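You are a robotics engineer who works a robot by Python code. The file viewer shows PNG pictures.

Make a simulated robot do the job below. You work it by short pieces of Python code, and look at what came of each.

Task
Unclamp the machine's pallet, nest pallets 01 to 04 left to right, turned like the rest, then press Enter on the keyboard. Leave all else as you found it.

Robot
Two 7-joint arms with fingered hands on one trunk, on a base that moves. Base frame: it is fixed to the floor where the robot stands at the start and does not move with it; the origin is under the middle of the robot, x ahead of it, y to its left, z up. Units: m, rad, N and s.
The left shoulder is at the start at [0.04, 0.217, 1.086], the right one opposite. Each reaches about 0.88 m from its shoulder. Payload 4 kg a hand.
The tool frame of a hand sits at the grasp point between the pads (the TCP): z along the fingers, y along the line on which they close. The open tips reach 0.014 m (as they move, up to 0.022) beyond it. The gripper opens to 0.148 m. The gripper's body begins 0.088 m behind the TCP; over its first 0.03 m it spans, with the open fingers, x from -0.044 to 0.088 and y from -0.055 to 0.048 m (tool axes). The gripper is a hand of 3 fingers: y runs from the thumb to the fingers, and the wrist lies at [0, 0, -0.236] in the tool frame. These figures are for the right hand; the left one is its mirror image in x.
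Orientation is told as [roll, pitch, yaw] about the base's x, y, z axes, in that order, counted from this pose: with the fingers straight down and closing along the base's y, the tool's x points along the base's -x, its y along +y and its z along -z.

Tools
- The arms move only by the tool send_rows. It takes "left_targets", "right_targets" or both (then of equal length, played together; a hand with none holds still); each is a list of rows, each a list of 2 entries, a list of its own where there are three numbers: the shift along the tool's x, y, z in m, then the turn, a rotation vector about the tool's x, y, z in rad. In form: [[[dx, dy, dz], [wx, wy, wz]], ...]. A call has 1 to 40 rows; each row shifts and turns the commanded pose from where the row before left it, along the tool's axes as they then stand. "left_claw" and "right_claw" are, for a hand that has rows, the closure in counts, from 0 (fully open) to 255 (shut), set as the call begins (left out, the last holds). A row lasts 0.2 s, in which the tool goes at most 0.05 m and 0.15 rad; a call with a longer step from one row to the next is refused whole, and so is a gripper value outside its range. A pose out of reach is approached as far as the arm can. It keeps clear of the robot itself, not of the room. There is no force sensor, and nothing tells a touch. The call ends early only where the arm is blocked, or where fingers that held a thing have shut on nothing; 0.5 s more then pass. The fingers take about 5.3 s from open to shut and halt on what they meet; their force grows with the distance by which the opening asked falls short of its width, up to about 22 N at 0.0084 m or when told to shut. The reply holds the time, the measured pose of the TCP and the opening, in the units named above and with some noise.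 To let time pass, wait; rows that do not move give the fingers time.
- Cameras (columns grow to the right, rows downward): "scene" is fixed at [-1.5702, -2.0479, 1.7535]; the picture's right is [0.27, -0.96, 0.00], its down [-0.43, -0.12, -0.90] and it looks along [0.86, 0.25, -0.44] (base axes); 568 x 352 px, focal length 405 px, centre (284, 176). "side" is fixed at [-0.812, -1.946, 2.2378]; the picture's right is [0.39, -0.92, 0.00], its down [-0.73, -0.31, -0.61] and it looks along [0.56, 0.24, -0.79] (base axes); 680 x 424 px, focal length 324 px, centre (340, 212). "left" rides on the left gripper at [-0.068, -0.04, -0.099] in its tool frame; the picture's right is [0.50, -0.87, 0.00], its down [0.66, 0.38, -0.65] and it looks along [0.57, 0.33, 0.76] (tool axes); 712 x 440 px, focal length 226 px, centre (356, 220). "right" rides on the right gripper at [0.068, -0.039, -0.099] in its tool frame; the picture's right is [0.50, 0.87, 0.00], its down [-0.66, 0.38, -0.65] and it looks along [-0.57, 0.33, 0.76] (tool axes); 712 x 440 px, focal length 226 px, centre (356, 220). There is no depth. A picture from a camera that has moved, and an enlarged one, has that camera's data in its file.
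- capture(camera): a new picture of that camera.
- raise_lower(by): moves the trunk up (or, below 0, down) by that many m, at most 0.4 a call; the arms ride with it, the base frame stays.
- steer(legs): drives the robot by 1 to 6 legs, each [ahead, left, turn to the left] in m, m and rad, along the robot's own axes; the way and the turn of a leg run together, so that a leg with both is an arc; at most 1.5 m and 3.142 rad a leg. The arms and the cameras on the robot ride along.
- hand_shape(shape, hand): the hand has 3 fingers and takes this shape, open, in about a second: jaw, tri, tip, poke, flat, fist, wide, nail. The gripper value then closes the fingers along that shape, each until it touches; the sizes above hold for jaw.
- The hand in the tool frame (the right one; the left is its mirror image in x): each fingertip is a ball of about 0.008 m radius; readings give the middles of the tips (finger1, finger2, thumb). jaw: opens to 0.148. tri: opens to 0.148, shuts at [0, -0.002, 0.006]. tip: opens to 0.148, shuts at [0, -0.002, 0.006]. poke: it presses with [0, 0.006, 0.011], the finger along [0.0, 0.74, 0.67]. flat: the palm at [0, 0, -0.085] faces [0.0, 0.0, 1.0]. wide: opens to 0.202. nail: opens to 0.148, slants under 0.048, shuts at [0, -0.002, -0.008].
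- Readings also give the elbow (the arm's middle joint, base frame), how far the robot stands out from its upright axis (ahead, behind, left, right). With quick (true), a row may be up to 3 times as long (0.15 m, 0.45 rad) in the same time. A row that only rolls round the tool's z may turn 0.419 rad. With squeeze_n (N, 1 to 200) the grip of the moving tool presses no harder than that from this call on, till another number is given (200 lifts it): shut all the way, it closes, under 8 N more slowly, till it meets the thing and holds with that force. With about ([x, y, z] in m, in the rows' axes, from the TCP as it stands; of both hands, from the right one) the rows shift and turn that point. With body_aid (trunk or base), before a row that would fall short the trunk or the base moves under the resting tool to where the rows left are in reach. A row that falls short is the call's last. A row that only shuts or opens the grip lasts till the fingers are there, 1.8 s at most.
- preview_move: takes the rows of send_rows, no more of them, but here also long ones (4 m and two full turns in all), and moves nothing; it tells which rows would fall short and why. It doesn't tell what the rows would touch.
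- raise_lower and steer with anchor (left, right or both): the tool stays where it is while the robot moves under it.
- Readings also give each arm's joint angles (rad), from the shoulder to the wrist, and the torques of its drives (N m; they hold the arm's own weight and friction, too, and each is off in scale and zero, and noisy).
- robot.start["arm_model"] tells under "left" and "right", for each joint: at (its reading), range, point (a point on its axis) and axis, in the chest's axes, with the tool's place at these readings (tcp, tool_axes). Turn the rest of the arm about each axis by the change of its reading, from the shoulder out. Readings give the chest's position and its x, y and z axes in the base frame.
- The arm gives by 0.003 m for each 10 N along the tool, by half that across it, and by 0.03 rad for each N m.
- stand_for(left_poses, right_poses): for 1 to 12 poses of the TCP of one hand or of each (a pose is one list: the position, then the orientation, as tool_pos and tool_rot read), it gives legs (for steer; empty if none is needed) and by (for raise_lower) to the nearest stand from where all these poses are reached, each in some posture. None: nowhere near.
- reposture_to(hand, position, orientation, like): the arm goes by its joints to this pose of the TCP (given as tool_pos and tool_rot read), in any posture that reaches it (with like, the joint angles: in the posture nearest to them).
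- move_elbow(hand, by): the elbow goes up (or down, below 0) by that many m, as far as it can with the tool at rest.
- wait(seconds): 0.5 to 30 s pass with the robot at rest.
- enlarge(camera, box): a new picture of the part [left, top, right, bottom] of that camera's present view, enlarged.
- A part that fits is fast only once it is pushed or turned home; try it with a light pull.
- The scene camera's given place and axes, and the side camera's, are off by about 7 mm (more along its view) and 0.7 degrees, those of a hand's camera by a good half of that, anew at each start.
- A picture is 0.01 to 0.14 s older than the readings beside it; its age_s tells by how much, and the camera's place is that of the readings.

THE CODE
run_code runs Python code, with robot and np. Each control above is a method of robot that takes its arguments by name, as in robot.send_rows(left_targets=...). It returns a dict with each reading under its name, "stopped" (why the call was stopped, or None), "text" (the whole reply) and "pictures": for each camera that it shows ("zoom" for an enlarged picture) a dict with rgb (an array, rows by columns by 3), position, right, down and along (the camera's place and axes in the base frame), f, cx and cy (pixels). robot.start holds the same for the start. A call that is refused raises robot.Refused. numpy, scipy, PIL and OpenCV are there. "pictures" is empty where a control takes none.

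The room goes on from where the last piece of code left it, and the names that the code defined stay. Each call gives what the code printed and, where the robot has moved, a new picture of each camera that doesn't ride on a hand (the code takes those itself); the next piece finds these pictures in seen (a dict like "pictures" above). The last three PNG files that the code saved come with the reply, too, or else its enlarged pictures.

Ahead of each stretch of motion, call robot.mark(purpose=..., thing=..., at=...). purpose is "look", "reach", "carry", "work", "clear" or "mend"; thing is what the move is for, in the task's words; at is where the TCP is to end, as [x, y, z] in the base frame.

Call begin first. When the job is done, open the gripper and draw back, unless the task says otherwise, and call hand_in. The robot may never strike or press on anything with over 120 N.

Request:
begin()

```text
The code runs in /workdir/runs/start0.
t: 0.0
left_tool_pos: [0.4527, -0.0039, 1.1486]
left_tool_rot: [0.0, 0.003, 0.001]
left_finger_gap: 0.148
left_shape: jaw
left_fingertips: [[-0.0707, 0.0419, 0.0063], [0.0712, 0.0414, 0.0064], [0.0, -0.0821, 0.0063]]
left_joint angles: [2.267, 0.138, -1.676, 1.293, -1.672, 2.183, -1.157]
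left_joint torques: [17.69, 2.66, 4.91, -2.82, -0.11, 0.05, -0.12]
left_elbow: [0.3232, 0.2358, 1.3163]
right_tool_pos: [0.3212, -0.412, 1.2053]
right_tool_rot: [0.0, -0.003, 0.0]
right_finger_gap: 0.1479
right_shape: jaw
right_fingertips: [[0.0711, 0.0414, 0.0068], [-0.0709, 0.0413, 0.0059], [0.0005, -0.0822, 0.0057]]
right_joint angles: [2.334, -0.257, 1.347, 1.618, -0.127, 2.389, -0.908]
right_joint torques: [11.68, -1.42, -5.25, -3.64, -0.09, -0.11, 0.06]
right_elbow: [0.2953, -0.1526, 1.3401]
trunk travel left (down, up): [-0.256, 0.25]
robot x, y, heading: [0.0005, 0.0022, -0.001]
stands out: [0.547, 0.276, 0.304, 0.503]
chest position: [0.0047, -0.0011, 1.0862]
chest axes: [[1.0, 0.0, -0.0042], [0.0, 1.0, 0.0007], [0.0042, -0.0007, 1.0]]
at 0 s; pictures: scene, side
```

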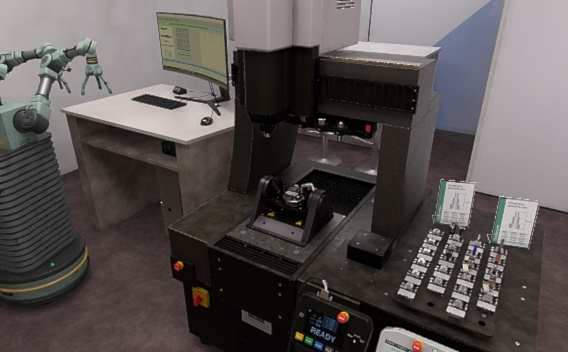

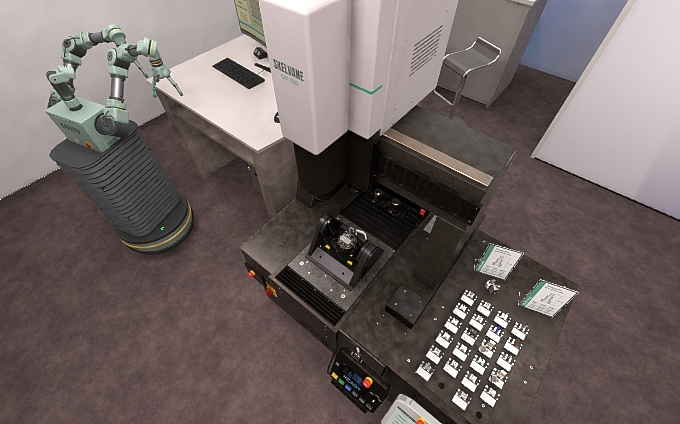

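```python
print(robot.start.keys())
print(robot.start['text'])
print(robot.start['arm_model'])
a=robot.enlarge(camera='scene',box=[240,160,350,250])
b=robot.enlarge(camera='scene',box=[385,170,555,340])
c=robot.enlarge(camera='scene',box=[145,5,240,100])
print(a['text'])
```

```text
dict_keys(['stopped', 'text', 't', 'left_tool_pos', 'left_tool_rot', 'left_finger_gap', 'left_shape', 'left_fingertips', 'left_joint angles', 'left_joint torques', 'left_elbow', 'right_tool_pos', 'right_tool_rot', 'right_finger_gap', 'right_shape', 'right_fingertips', 'right_joint angles', 'right_joint torques', 'right_elbow', 'trunk travel left (down, up)', 'robot x, y, heading', 'stands out', 'chest position', 'chest axes', 'pictures', 'arm_model'])
t: 0.0
left_tool_pos: [0.4527, -0.0039, 1.1486]
left_tool_rot: [0.0, 0.003, 0.001]
left_finger_gap: 0.148
left_shape: jaw
left_fingertips: [[-0.0707, 0.0419, 0.0063], [0.0712, 0.0414, 0.0064], [0.0, -0.0821, 0.0063]]
left_joint angles: [2.267, 0.138, -1.676, 1.293, -1.672, 2.183, -1.157]
left_joint torques: [17.69, 2.66, 4.91, -2.82, -0.11, 0.05, -0.12]
left_elbow: [0.3232, 0.2358, 1.3163]
right_tool_pos: [0.3212, -0.412, 1.2053]
right_tool_rot: [0.0, -0.003, 0.0]
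right_finger_gap: 0.1479
right_shape: jaw
right_fingertips: [[0.0711, 0.0414, 0.0068], [-0.0709, 0.0413, 0.0059], [0.0005, -0.0822, 0.0057]]
right_joint angles: [2.334, -0.257, 1.347, 1.618, -0.127, 2.389, -0.908]
right_joint torques: [11.68, -1.42, -5.25, -3.64, -0.09, -0.11, 0.06]
right_elbow: [0.2953, -0.1526, 1.3401]
trunk travel left (down, up): [-0.256, 0.25]
robot x, y, heading: [0.0005, 0.0022, -0.001]
stands out: [0.547, 0.276, 0.304, 0.503]
chest position: [0.0047, -0.0011, 1.0862]
chest axes: [[1.0, 0.0, -0.0042], [0.0, 1.0, 0.0007], [0.0042, -0.0007, 1.0]]
{'left': {'at': [2.26718, 0.13806, -1.67569, 1.29277, -1.67203, 2.18271, -1.15698], 'range': [[-1.15192, 2.96706], [-0.40143, 2.56563], [-2.56563, 2.56563], [0.03491, 2.51327], [-2.86234, 2.86234], [-2.86234, 2.86234], [-3.00197, 3.00197]], 'point': [[0.0355, 0.1471, 0.0009], [0.0355, 0.2173, 0.0008], [0.1185, 0.2324, 0.0708], [0.3172, 0.2381, 0.2343], [0.3709, 0.1694, 0.269], [0.4414, -0.0023, 0.3037], [0.4418, -0.0024, 0.2487]], 'axis': [[0.0, -1.0, 0.0007], [-0.6446, 0.0005, 0.7645], [-0.7572, -0.1381, -0.6384], [0.6301, 0.1032, -0.7697], [-0.3734, 0.9093, -0.1838], [0.3446, 0.7932, 0.5021], [-0.0072, 0.0007, 1.0]], 'slides': [False, False, False, False, False, False, False], 'tcp': [0.4431, -0.0025, 0.068], 'tool_axes': [[-1.0, 0.0, -0.0072], [0.0, 1.0, -0.0007], [0.0072, -0.0007, -1.0]]}, 'right': {'at': [2.3342, -0.25639, 1.34809, 1.61775, -0.12654, 2.3897, -0.90827], 'range': [[-1.15192, 2.96706], [-0.40143, 2.56563], [-2.56563, 2.56563], [0.03491, 2.51327], [-2.86234, 2.86234], [-2.86234, 2.86234], [-3.00197, 3.00197]], 'point': [[0.0355, -0.1457, 0.0011], [0.0355, -0.2158, 0.0011], [0.1118, -0.188, 0.0747], [0.2905, -0.1514, 0.2563], [0.3107, -0.2299, 0.3036], [0.3091, -0.4102, 0.3601], [0.3096, -0.4103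, 0.3051]], 'axis': [[0.0, -1.0, 0.0007], [0.6944, -0.0005, -0.7196], [0.6961, 0.254, 0.6715], [0.7175, -0.2141, -0.6628], [-0.0082, -0.9541, 0.2994], [0.5362, -0.684, -0.4946], [0.0078, -0.002, -1.0]], 'slides': [False, False, False, False, False, False, False], 'tcp': [0.311, -0.4106, 0.1244], 'tool_axes': [[-1.0, 0.0006, -0.0078], [0.0006, 1.0, -0.002], [0.0078, -0.002, -1.0]]}}
3.91 times; it has an f, cx and cy of its own
at 0 s; pictures: 002_zoom.png, 003_zoom.png, 004_zoom.png
```

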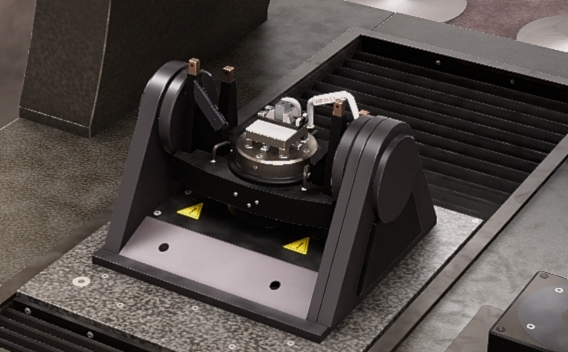

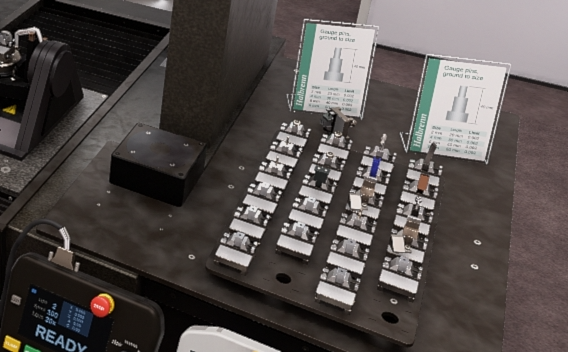

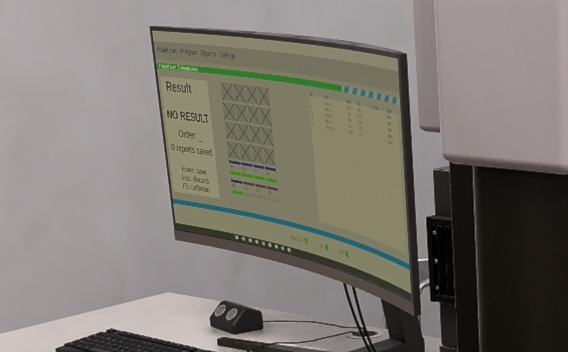

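```python
a=robot.enlarge(camera='side',box=[400,265,560,424])
b=robot.enlarge(camera='side',box=[300,205,400,280])
c=robot.enlarge(camera='side',box=[320,330,460,424])
```

```text
at 0 s; pictures: 005_zoom.png, 006_zoom.png, 007_zoom.png
```

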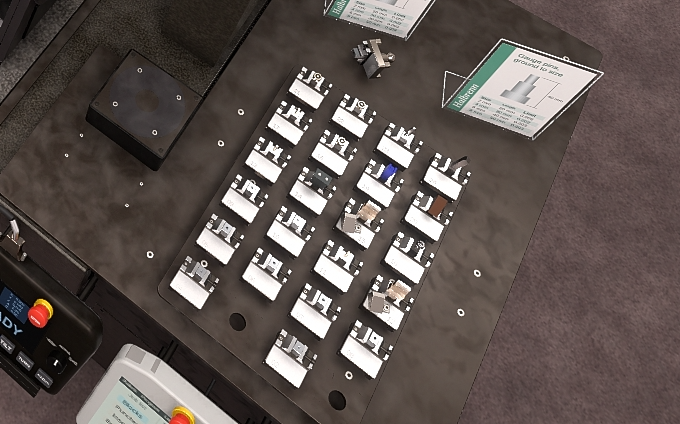

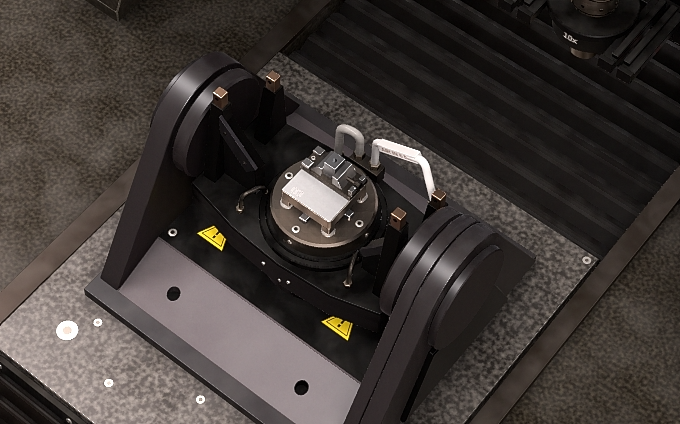

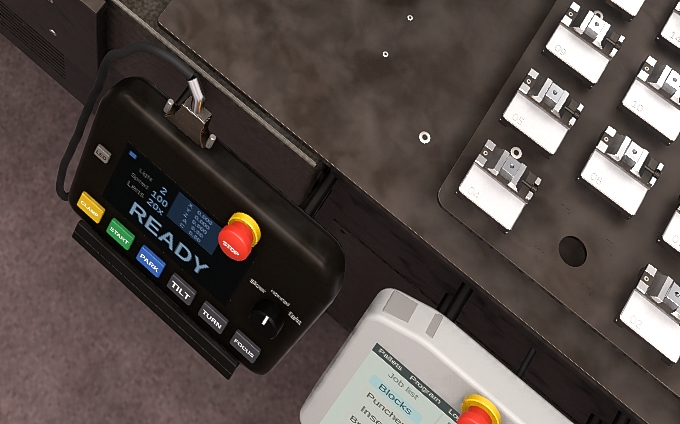

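```python
from PIL import Image
import cv2
def save(p,name,scale=1):
    im=p['rgb'] if isinstance(p,dict) else p
    im=Image.fromarray(np.asarray(im).astype(np.uint8))
    if scale!=1: im=im.resize((int(im.width*scale),int(im.height*scale)),Image.LANCZOS)
    im.save(name)
def zoom(cam,box,name=None,scale=1):
    r=robot.enlarge(camera=cam,box=list(box))
    p=r['pictures']['zoom']
    if name: save(p,name,scale)
    return p
z1=zoom('side',[405,352,485,412],'a.png',1.5)
z2=zoom('side',[473,270,513,300],'b.png',1.5)
z3=zoom('side',[328,222,372,255],'c.png',1.5)
print({k:v for k,v in z1.items() if k!='rgb'}, z1['rgb'].shape)
```

```text
{'position': array([-0.812 , -1.946 ,  2.2378]), 'right': array([ 0.3924, -0.9198,  0.    ]), 'down': array([-0.7269, -0.3101, -0.6128]), 'along': array([ 0.5636,  0.2405, -0.7903]), 'f': 2290.2, 'cx': -402.0, 'cy': -989.3, 'age_s': 0.036} (424, 680, 3)
at 0 s; pictures: a.png, b.png, c.png
```

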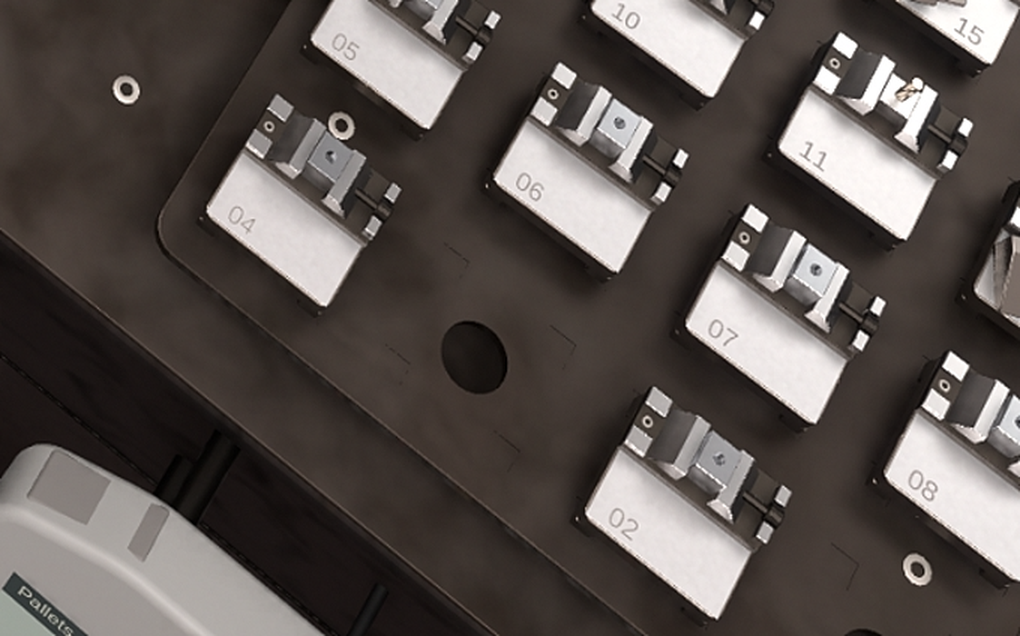

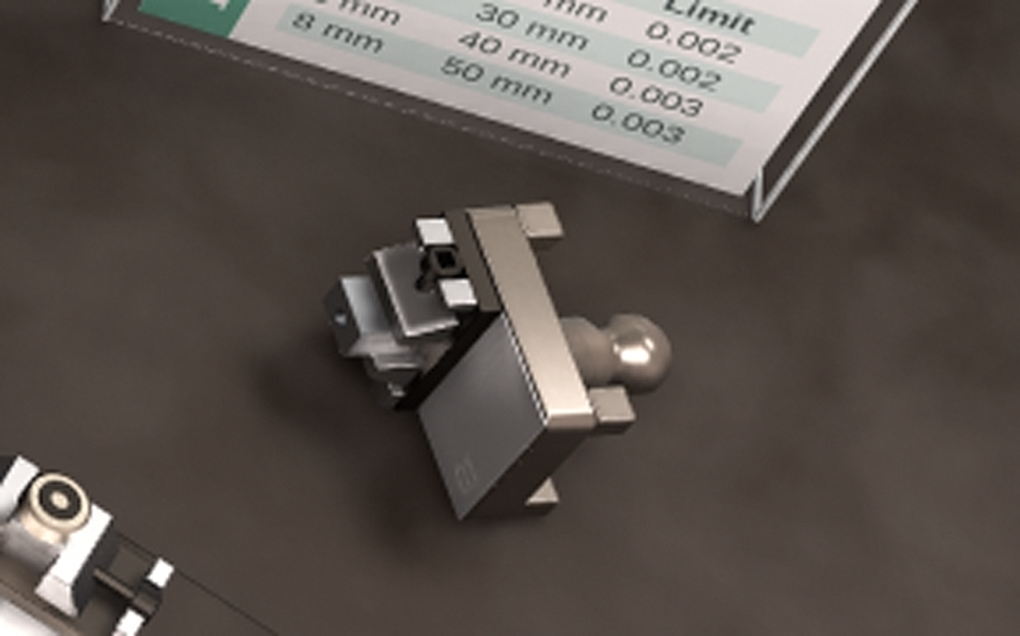

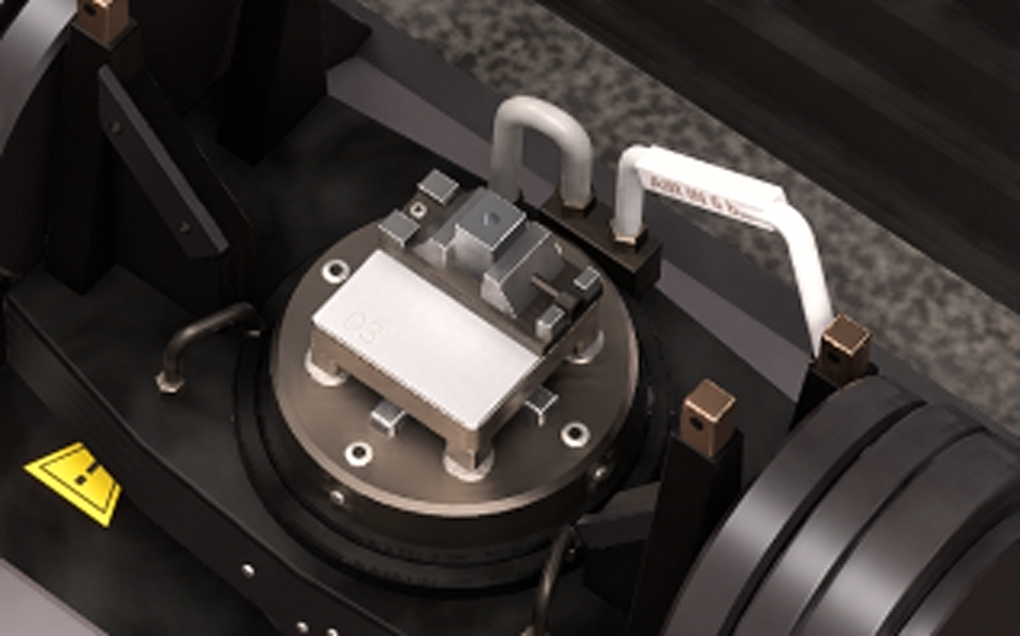

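```python
s1=zoom('scene',[390,270,490,332],'a.png',1.8)
s2=zoom('scene',[435,212,475,242],'b.png',1.8)
s3=zoom('scene',[270,176,322,210],'c.png',1.8)
for s in (s1,s2,s3): print({k:v for k,v in s.items() if k!='rgb'}, s['rgb'].shape)
```

```text
{'position': array([-1.5702, -2.0479,  1.7535]), 'right': array([ 0.2741, -0.9617,  0.    ]), 'down': array([-0.4258, -0.1214, -0.8966]), 'along': array([ 0.8623,  0.2458, -0.4427]), 'f': 2301.1, 'cx': -601.7, 'cy': -533.7, 'age_s': 0.022} (352, 568, 3)
{'position': array([-1.5702, -2.0479,  1.7535]), 'right': array([ 0.2741, -0.9617,  0.    ]), 'down': array([-0.4258, -0.1214, -0.8966]), 'along': array([ 0.8623,  0.2458, -0.4427]), 'f': 4755.6, 'cx': -1722.4, 'cy': -422.4, 'age_s': 0.022} (352, 568, 3)
{'position': array([-1.5702, -2.0479,  1.7535]), 'right': array([ 0.2741, -0.9617,  0.    ]), 'down': array([-0.4258, -0.1214, -0.8966]), 'along': array([ 0.8623,  0.2458, -0.4427]), 'f': 4196.1, 'cx': 159.8, 'cy': 0.0, 'age_s': 0.022} (352, 568, 3)
at 0 s; pictures: a.png, b.png, c.png
```

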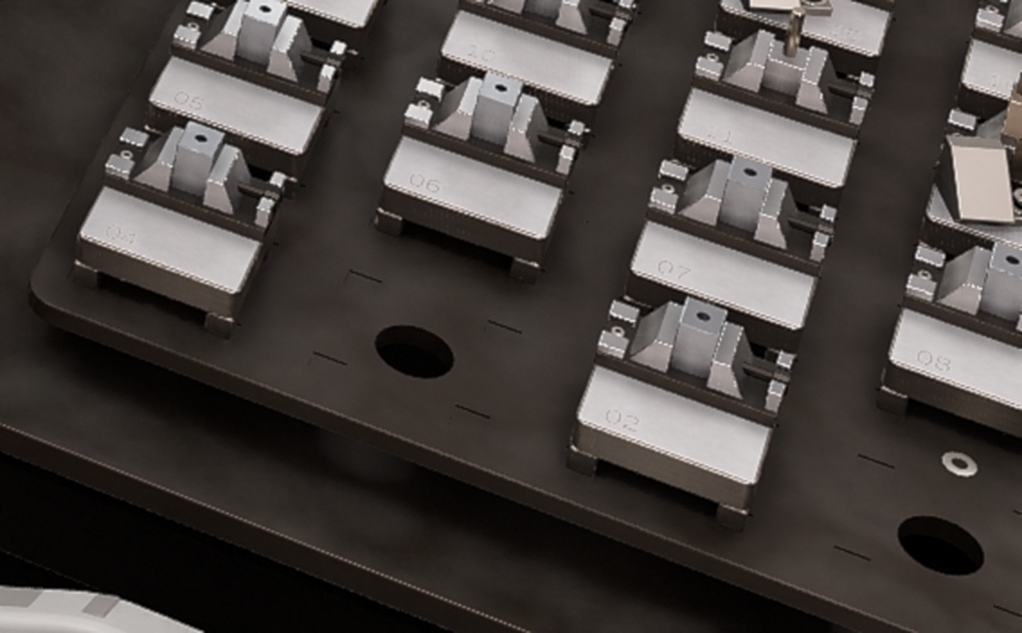

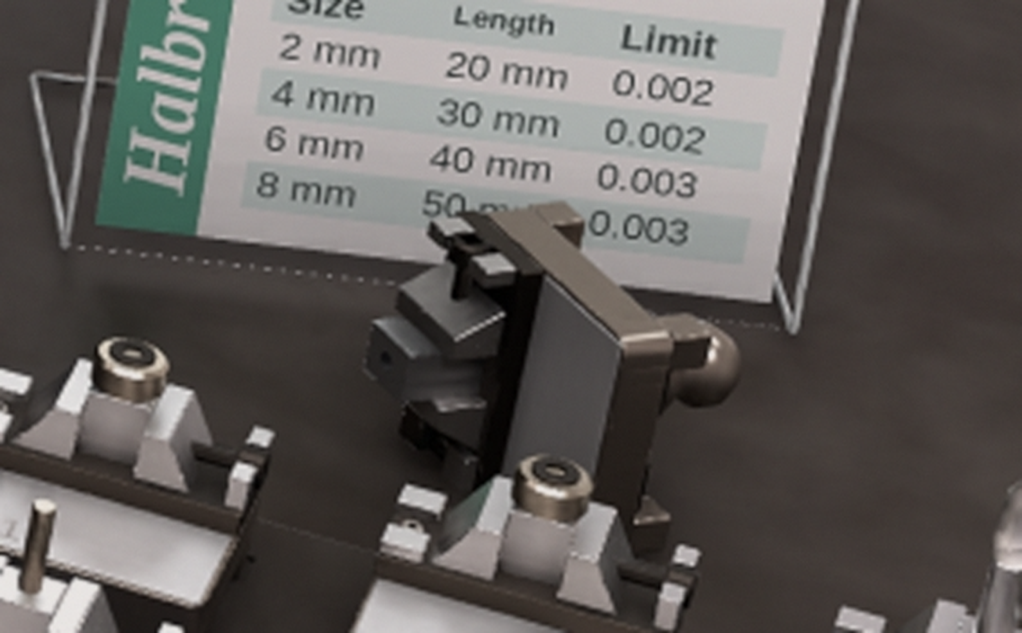

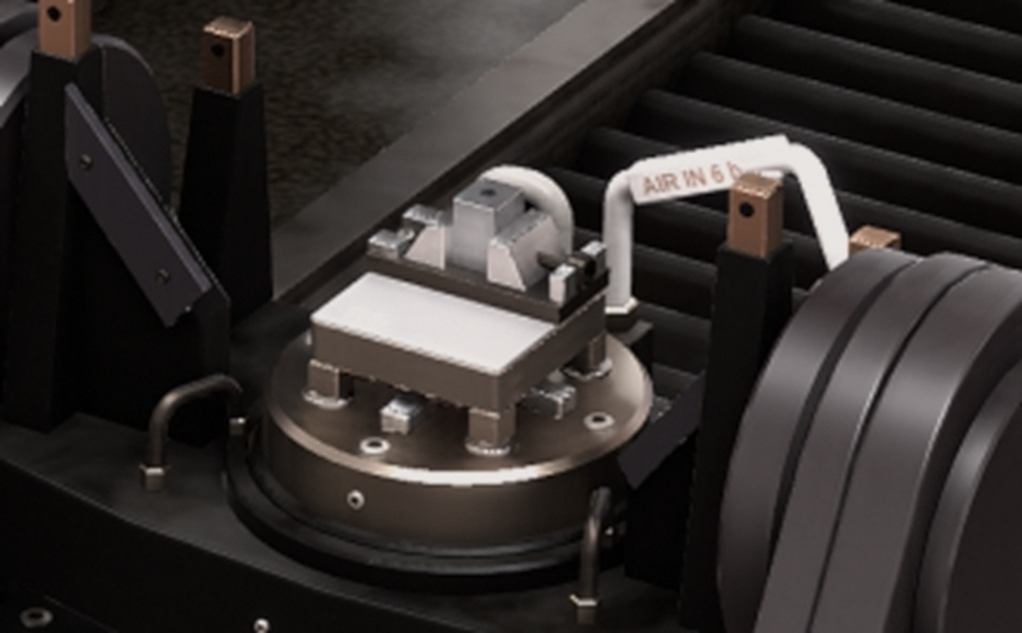

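```python
np.set_printoptions(precision=4,suppress=True,linewidth=150)
def ray(p,u,v,sc=1):
    u=u/sc; v=v/sc
    d=np.array(p['along'])+np.array(p['right'])*(u-p['cx'])/p['f']+np.array(p['down'])*(v-p['cy'])/p['f']
    return np.array(p['position'],float),d/np.linalg.norm(d)
def tri(*rays):
    A=np.zeros((3,3));b=np.zeros(3)
    for o,d in rays:
        M=np.eye(3)-np.outer(d,d);A+=M;b+=M@o
    x=np.linalg.solve(A,b)
    return x,[round(float(np.linalg.norm(np.cross(x-o,d))),4) for o,d in rays]
def onz(r,z):
    o,d=r;return o+d*(z-o[2])/d[2]
def proj(p,X,sc=1):
    d=np.array(X)-np.array(p['position']);z=d@np.array(p['along'])
    return np.array([p['cx']+p['f']*(d@np.array(p['right']))/z,p['cy']+p['f']*(d@np.array(p['down']))/z]).T*sc
def T(n,pa,a,pb,b,sa=1.5,sb=1.8):
    x,e=tri(ray(pa,*a,sa),ray(pb,*b,sb));print(n,x,e);return x
T('hole2',z1,(474,357),s1,(414,351))
T('04 top',z1,(331,157),s1,(201,138))
T('02 top',z1,(718,460),s1,(704,317))
T('06 top',z1,(620,123),s1,(501,88))
T('07 top',z1,(816,270),s1,(751,172))
T('04 FL',z1,(204,210),s1,(78,235))
T('04 FR',z1,(323,308),s1,(238,294))
T('02 FL',z1,(583,511),s1,(575,418))
T('02 FR',z1,(718,618),s1,(753,485))
T('02 ML',z1,(621,449),s1,(595,366))
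T('02 MR',z1,(755,552),s1,(772,429))
T('03 top',z3,(491,218),s3,(488,192))
T('03 FL',z3,(310,319),s3,(310,318))
T('03 FR',z3,(475,429),s3,(494,375))
T('03 ML',z3,(380,250),s3,(371,272))
T('03 MR',z3,(542,355),s3,(555,325))
T('03 foot FR',z3,(470,463),s3,(490,448))
T('post RF',z3,(708,399),s3,(757,184))
T('post RB',z3,(846,335),s3,(875,235))
T('air',z3,(780,190),s3,(785,137))
T('01 hole',z2,(341,318),s2,(385,357))
T('01 ball',z2,(632,352),s2,(697,362))
T('01 corner',z2,(549,422),s2,(620,343))
T('01 corner b',z2,(590,419),s2,(668,340))
T('01 corner c',z2,(468,211),s2,(490,213))
T('01 corner d',z2,(514,207),s2,(530,207))
z4=zoom('side',[325,345,405,415],'a.png',1.5)
s4=zoom('scene',[285,285,385,352],'b.png',1.8)
z5=zoom('side',[205,50,275,95],'c.png',1.5)
```

```text
hole2 [-0.4126 -2.239   0.7348] [0.0054, 0.0054]
04 top [-0.3765 -2.1637  0.7789] [0.0052, 0.0052]
02 top [-0.4235 -2.3215  0.7811] [0.0055, 0.0055]
06 top [-0.3192 -2.2655  0.7776] [0.0048, 0.0048]
07 top [-0.343  -2.3448  0.779 ] [0.0049, 0.0049]
04 FL [-0.4076 -2.1262  0.7534] [0.0056, 0.0056]
04 FR [-0.4239 -2.1783  0.7548] [0.0062, 0.0062]
02 FL [-0.4538 -2.284   0.7559] [0.0054, 0.0054]
02 FR [-0.4689 -2.3366  0.756 ] [0.0052, 0.0052]
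02 ML [-0.4275 -2.2926  0.7561] [0.0048, 0.0048]
02 MR [-0.4422 -2.3452  0.7566] [0.005, 0.005]
03 top [ 0.054  -1.6317  0.8731] [0.0053, 0.0053]
03 FL [ 0.0206 -1.5945  0.8493] [0.0056, 0.0056]
03 FR [ 0.0066 -1.6464  0.8482] [0.0047, 0.0047]
03 ML [ 0.048  -1.6029  0.8493] [0.0054, 0.0054]
03 MR [ 0.0344 -1.6545  0.8489] [0.0051, 0.0051]
03 foot FR [ 0.0096 -1.6446  0.8257] [0.005, 0.005]
post RF [-0.0016 -1.7119  0.9148] [0.0054, 0.0054]
post RB [ 0.0555 -1.7303  0.8744] [0.0052, 0.0052]
air [ 0.0861 -1.7003  0.8823] [0.0054, 0.0054]
01 hole [ 0.1323 -2.3445  0.7151] [0.0031, 0.0031]
01 ball [ 0.1516 -2.4099  0.7134] [0.0031, 0.0031]
01 corner [ 0.108  -2.3853  0.7417] [0.0028, 0.0028]
01 corner b [ 0.113  -2.3949  0.7409] [0.0034, 0.0034]
01 corner c [ 0.157  -2.3627  0.7399] [0.0039, 0.0039]
01 corner d [ 0.1623 -2.372   0.7398] [0.0033, 0.0033]
at 0 s; pictures: a.png, b.png, c.png
```

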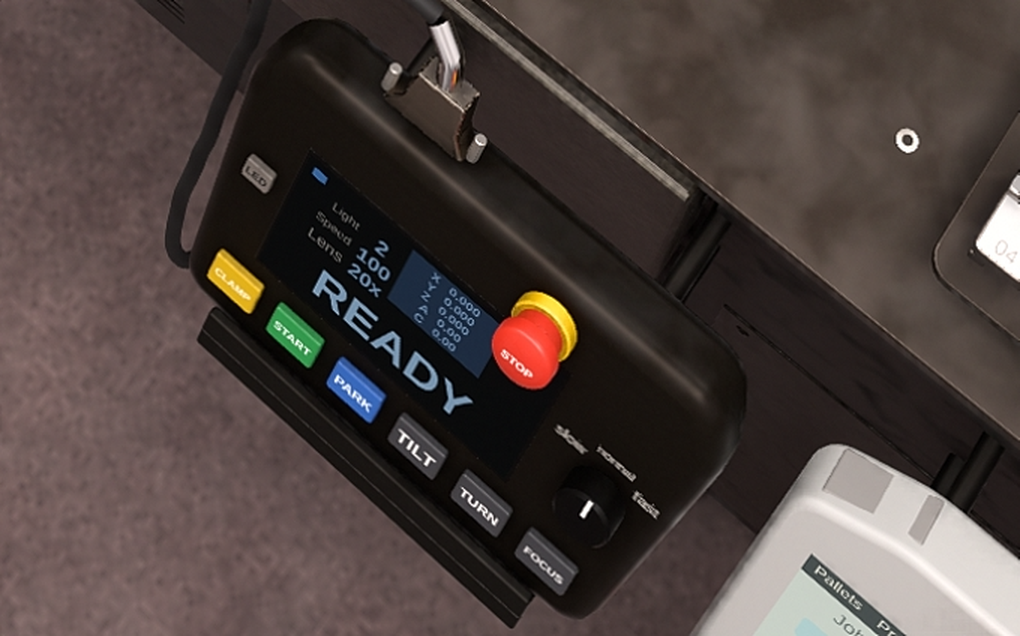

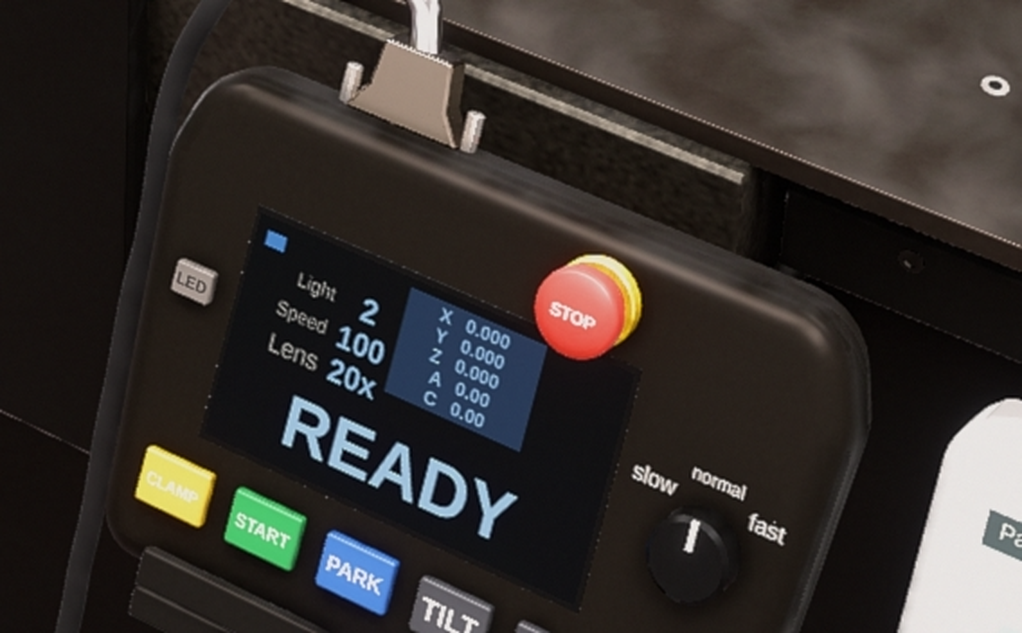

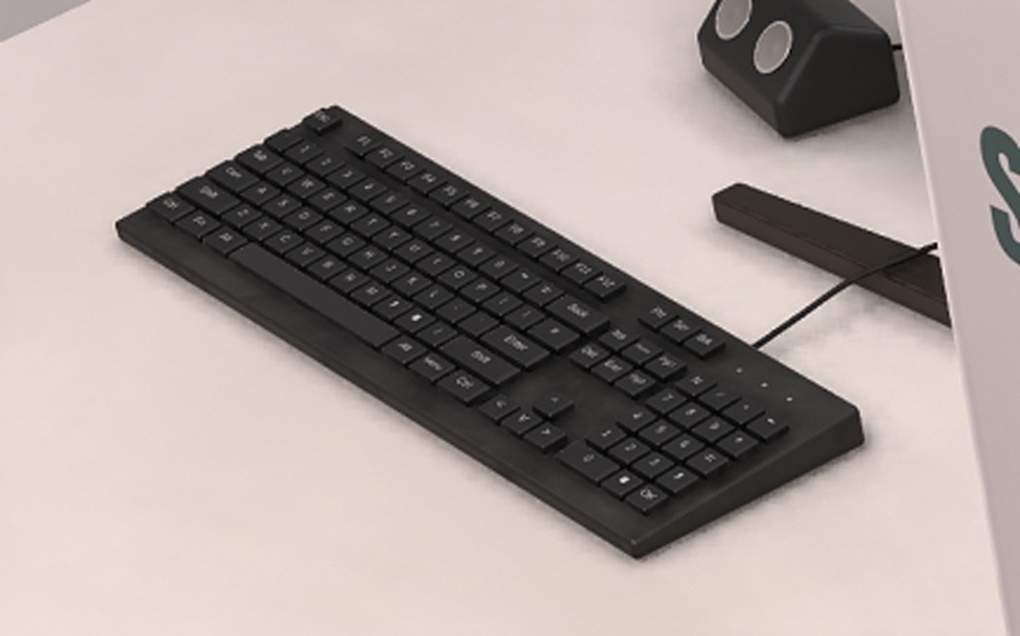

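```python
T('CLAMP',z4,(233,284),s4,(173,488))
T('START',z4,(292,337),s4,(263,530))
T('PARK',z4,(353,392),s4,(355,574))
T('LED',z4,(256,176),s4,(192,282))
T('STOP',z4,(516,364),s4,(572,315))
T('blue',z4,(319,176),s4,(276,241))
T('washer',z4,(906,140),s4,(995,86))
s5=zoom('scene',[125,80,195,125],'a.png',1.8)
S=robot.capture(camera='scene')['pictures']['scene'];Z=robot.capture(camera='side')['pictures']['side']
save(S,'b.png',2.5);save(Z,'c.png',2)
```

```text
CLAMP [-0.5252 -1.8019  0.5681] [0.006, 0.006]
START [-0.536  -1.8398  0.5688] [0.0063, 0.0063]
PARK [-0.547  -1.8779  0.5693] [0.0063, 0.0063]
LED [-0.4873 -1.7989  0.6378] [0.006, 0.006]
STOP [-0.5276 -1.9491  0.7019] [0.006, 0.006]
blue [-0.4796 -1.8299  0.66  ] [0.006, 0.006]
washer [-0.3603 -2.0901  0.6976] [0.0058, 0.0058]
at 0 s; pictures: a.png, b.png, c.png
```

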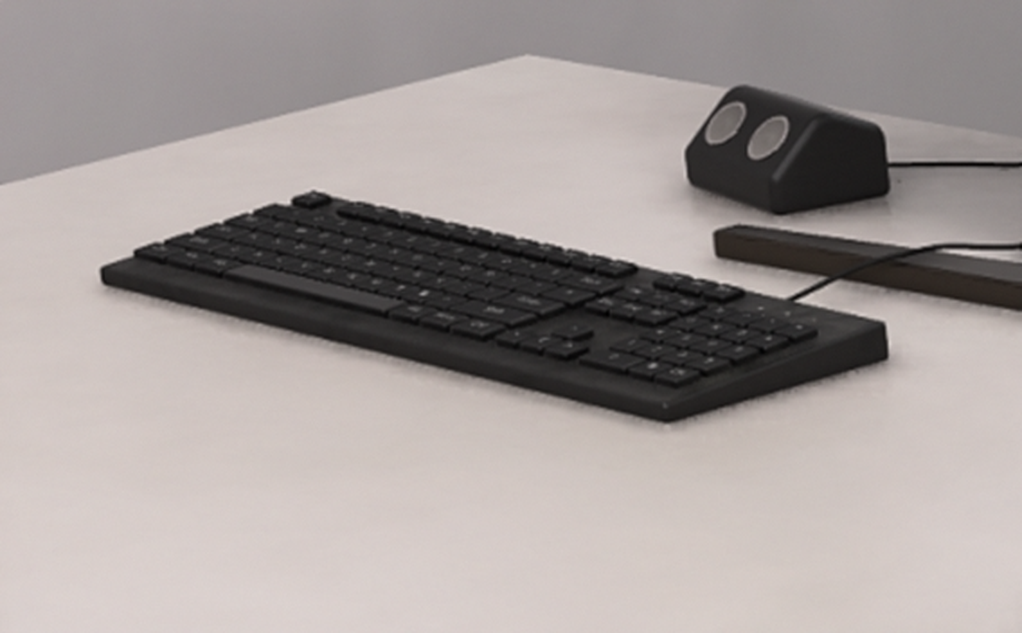

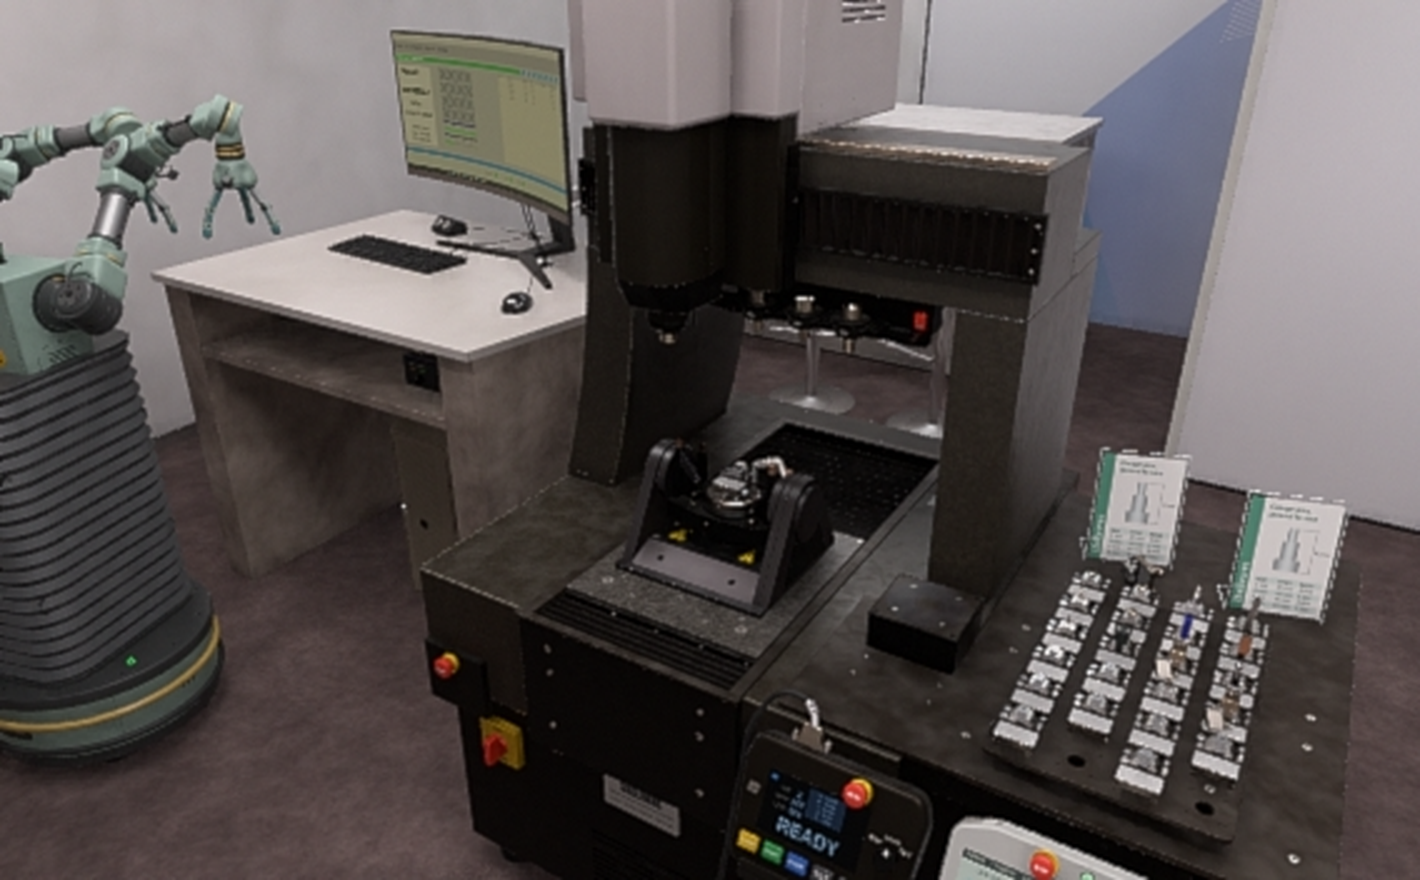

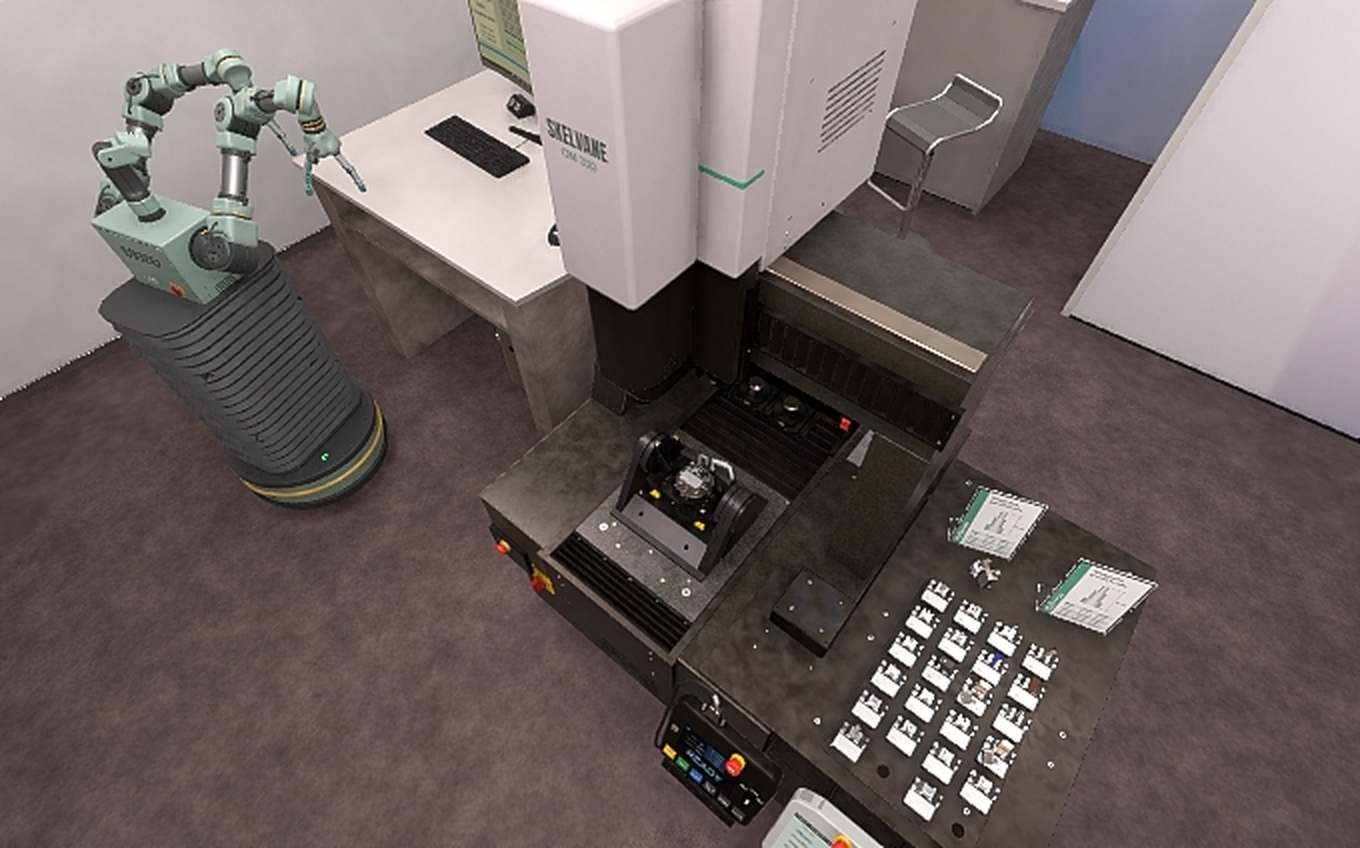

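```python
def TT(n,a,b): return T(n,Z,a,S,b,2,2.5)
P={}
P['mFL']=TT('mach FL',(480,496),(422,568))
P['deskFR']=TT('desk FR',(518,303),(468,357))
P['deskFL']=TT('desk FL',(291,158),(153,274))
P['deskBL']=TT('desk BL',(490,68),(403,210))
P['headFR']=TT('head FR low',(633,308),(672,129))
P['headFL']=TT('head FL low',(570,275),(590,120))
P['head2']=TT('head2',(738,277),(775,118))
P['estop']=TT('estop',(501,547),(443,665))
P['tabFL']=TT('table FL',(678,660),(745,697))
P['box']=TT('box FR',(826,641),(957,641))
P['sign1TR']=TT('sign1 TR',(1047,506),(1191,456))
P['sign1TL']=TT('sign1 TL',(979,485),(1102,447))
P['sign2TR']=TT('sign2 TR',(1157,571),(1347,503))
P['sign2TL']=TT('sign2 TL',(1080,558),(1248,490))
P['hole4']=TT('hole4',(958,830),(1204,808))
P['gantry']=TT('gantry FR top',(978,374),(1050,172))
P['enter']=T('enter',z5,(517,345),s5,(527,301))
P['kbFR']=T('kb FR',z5,(637,557),s5,(667,421))
P['kbFL']=T('kb FL',z5,(117,236),s5,(102,283))
P['esc']=T('esc',z5,(322,118),s5,(313,198))
L=robot.capture(camera='left')['pictures']['left'];R=robot.capture(camera='right')['pictures']['right']
save(L,'a.png',1.5);save(R,'b.png',1.5)
zz=zoom('scene',[215,60,375,220],'c.png',1.8)
```

```text
mach FL [-0.1521 -1.062   0.6752] [0.0072, 0.0072]
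desk FR [ 0.3926 -0.8952  0.8836] [0.0066, 0.0066]
desk FL [0.7638 0.3445 0.878 ] [0.0179, 0.0179]
desk BL [1.7967 0.135  0.8384] [0.0116, 0.0116]
head FR low [-0.0938 -1.5616  1.5032] [0.0067, 0.0067]
head FL low [-0.0627 -1.4221  1.505 ] [0.0035, 0.0035]
head2 [ 0.0511 -1.69    1.5017] [0.0022, 0.0022]
estop [-0.1985 -1.1106  0.4879] [0.0053, 0.0053]
table FL [-0.3556 -1.7525  0.6875] [0.0061, 0.0061]
box FR [-0.1982 -2.0602  0.7444] [0.0084, 0.0084]
sign1 TR [ 0.2511 -2.4382  0.9086] [0.0027, 0.0027]
sign1 TL [ 0.2505 -2.2841  0.9062] [0.0036, 0.0036]
sign2 TR [ 0.1911 -2.6866  0.8822] [0.0013, 0.0013]
sign2 TL [ 0.1371 -2.5145  0.9104] [0.002, 0.002]
hole4 [-0.4584 -2.3962  0.7371] [0.0049, 0.0049]
gantry FR top [ 0.0445 -2.1157  1.4424] [0.0, 0.0]
enter [ 1.0874 -0.3032  0.8964] [0.0097, 0.0097]
kb FR [ 0.9553 -0.4622  0.8812] [0.0098, 0.0098]
kb FL [ 1.1261 -0.003   0.8748] [0.0128, 0.0128]
esc [ 1.2569 -0.0576  0.8937] [0.0125, 0.0125]
at 0 s; pictures: a.png, b.png, c.png
```

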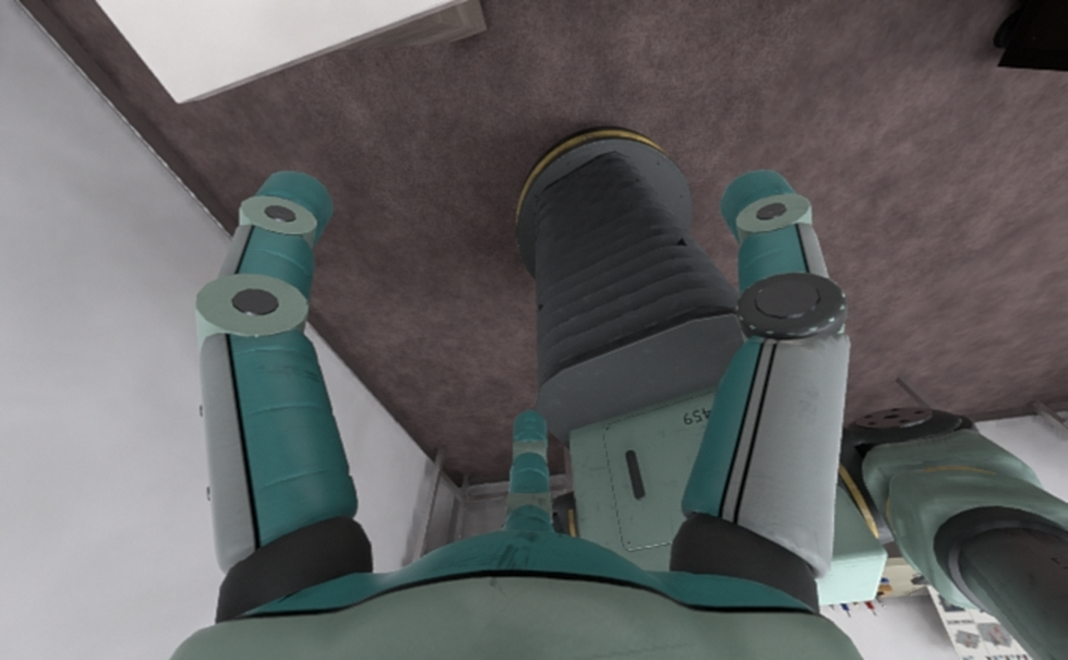

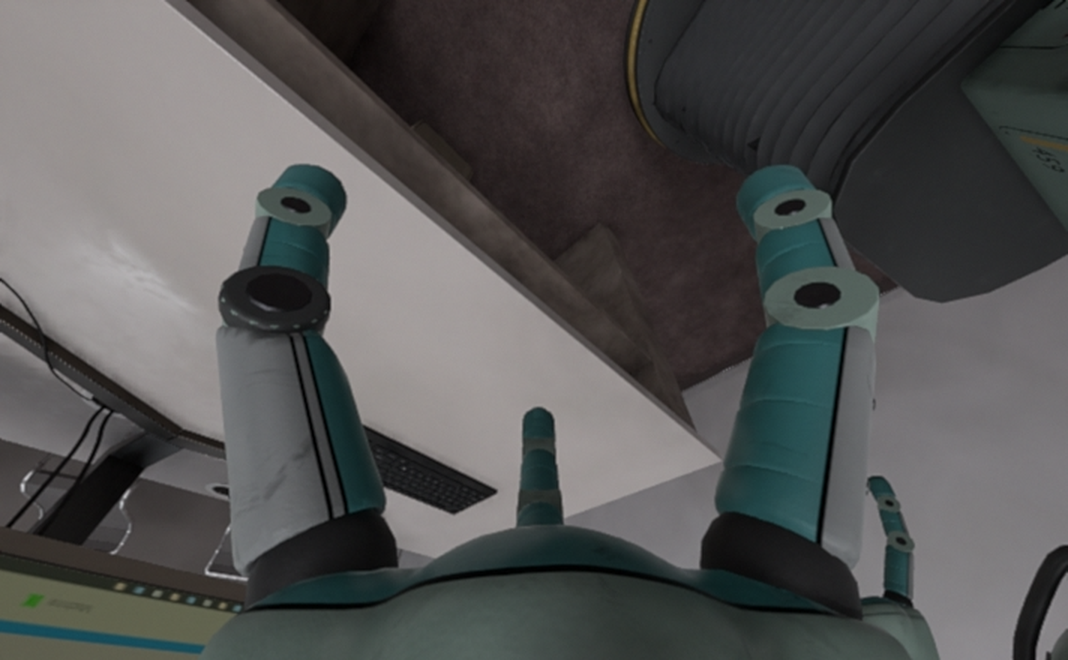

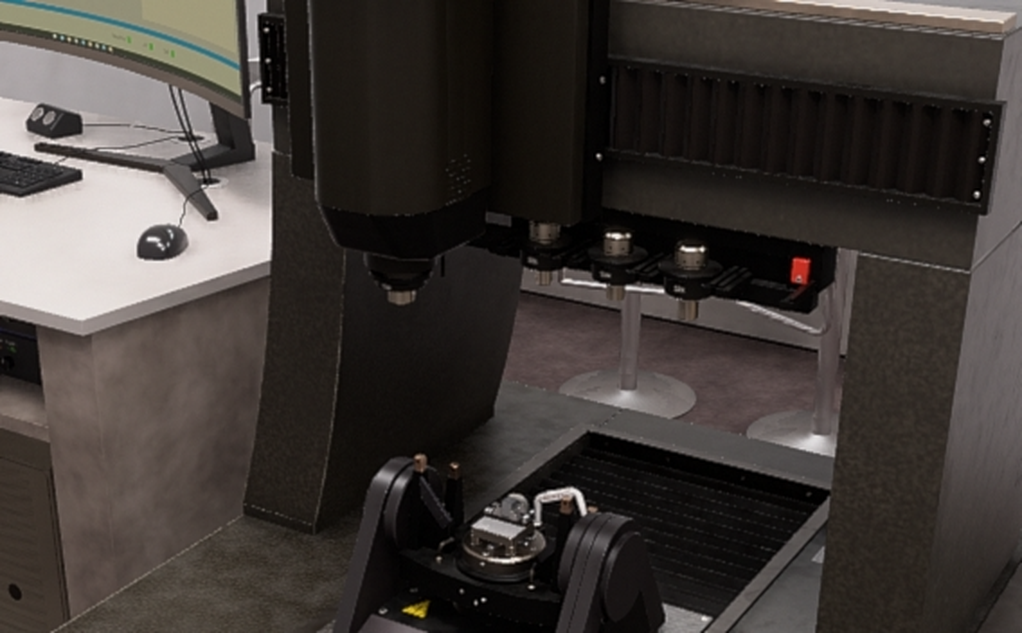

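```python
from scipy.spatial.transform import Rotation as Rot, Slerp
TH=np.radians(-16.3)
def Rz(a): return Rot.from_euler('z',a).as_matrix()
def Ry(a): return Rot.from_euler('y',a).as_matrix()
def Rx(a): return Rot.from_euler('x',a).as_matrix()
M=Rz(TH)
def m(x): return M.T@np.array(x)
def w(x): return M@np.array(x)
for k,x in P.items(): print(k,m(x))
o,d=ray(zz,402,303,1.8)
for z in (1.1,1.125,1.15,1.175,1.2): print('lens',m(onz((o,d),z)))
for n,px in dict(tabBR=(1140,555),tabR=(1030,845),tabBL=(960,460),tabF=(880,835),colFR=(866,578)).items(): print(n,m(onz(ray(Z,*px,2),0.69)))
for n,px in dict(tabBR=(1360,570),tabR=(1335,875),colFR=(1000,595),colFL=(928,575),colBR=(1060,500)).items(): print(n,m(onz(ray(S,*px,2.5),0.69)))
h1=zoom('scene',[45,30,125,100],'a.png',1.8)
h2=zoom('side',[115,25,195,100],'b.png',1.5)
h3=zoom('side',[275,120,400,225],'c.png',1.5)
```

```text
mFL [ 0.1521 -1.062   0.6752]
deskFR [ 0.6281 -0.7491  0.8836]
deskFL [0.6364 0.545  0.878 ]
deskBL [1.6866 0.6338 0.8384]
headFR [ 0.3483 -1.5252  1.5032]
headFL [ 0.3389 -1.3825  1.505 ]
head2 [ 0.5233 -1.6077  1.5017]
estop [ 0.1212 -1.1217  0.4879]
tabFL [ 0.1505 -1.7819  0.6875]
box [ 0.388  -2.033   0.7444]
sign1TR [ 0.9253 -2.2697  0.9086]
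sign1TL [ 0.8815 -2.122   0.9062]
sign2TR [ 0.9375 -2.525   0.8822]
sign2TL [ 0.8373 -2.3749  0.9104]
hole4 [ 0.2325 -2.4285  0.7371]
gantry [ 0.6365 -2.0181  1.4424]
enter [1.1287 0.0142 0.8964]
kbFR [ 1.0466 -0.1755  0.8812]
kbFL [1.0817 0.3132 0.8748]
esc [1.2225 0.2975 0.8937]
lens [ 0.4899 -1.4214  1.1   ]
lens [ 0.4355 -1.4591  1.125 ]
lens [ 0.3811 -1.4968  1.15  ]
lens [ 0.3267 -1.5345  1.175 ]
lens [ 0.2723 -1.5721  1.2   ]
tabBR [ 1.1222 -2.5371  0.69  ]
tabR [ 0.3133 -2.5568  0.69  ]
tabBL [ 1.107  -2.0443  0.69  ]
tabF [ 0.1372 -2.3156  0.69  ]
colFR [ 0.6111 -2.0161  0.69  ]
tabBR [ 1.0746 -2.5877  0.69  ]
tabR [ 0.2584 -2.593   0.69  ]
colFR [ 0.6338 -2.0401  0.69  ]
colFL [ 0.6254 -1.906   0.69  ]
colBR [ 1.0424 -2.038   0.69  ]
at 0 s; pictures: a.png, b.png, c.png
```

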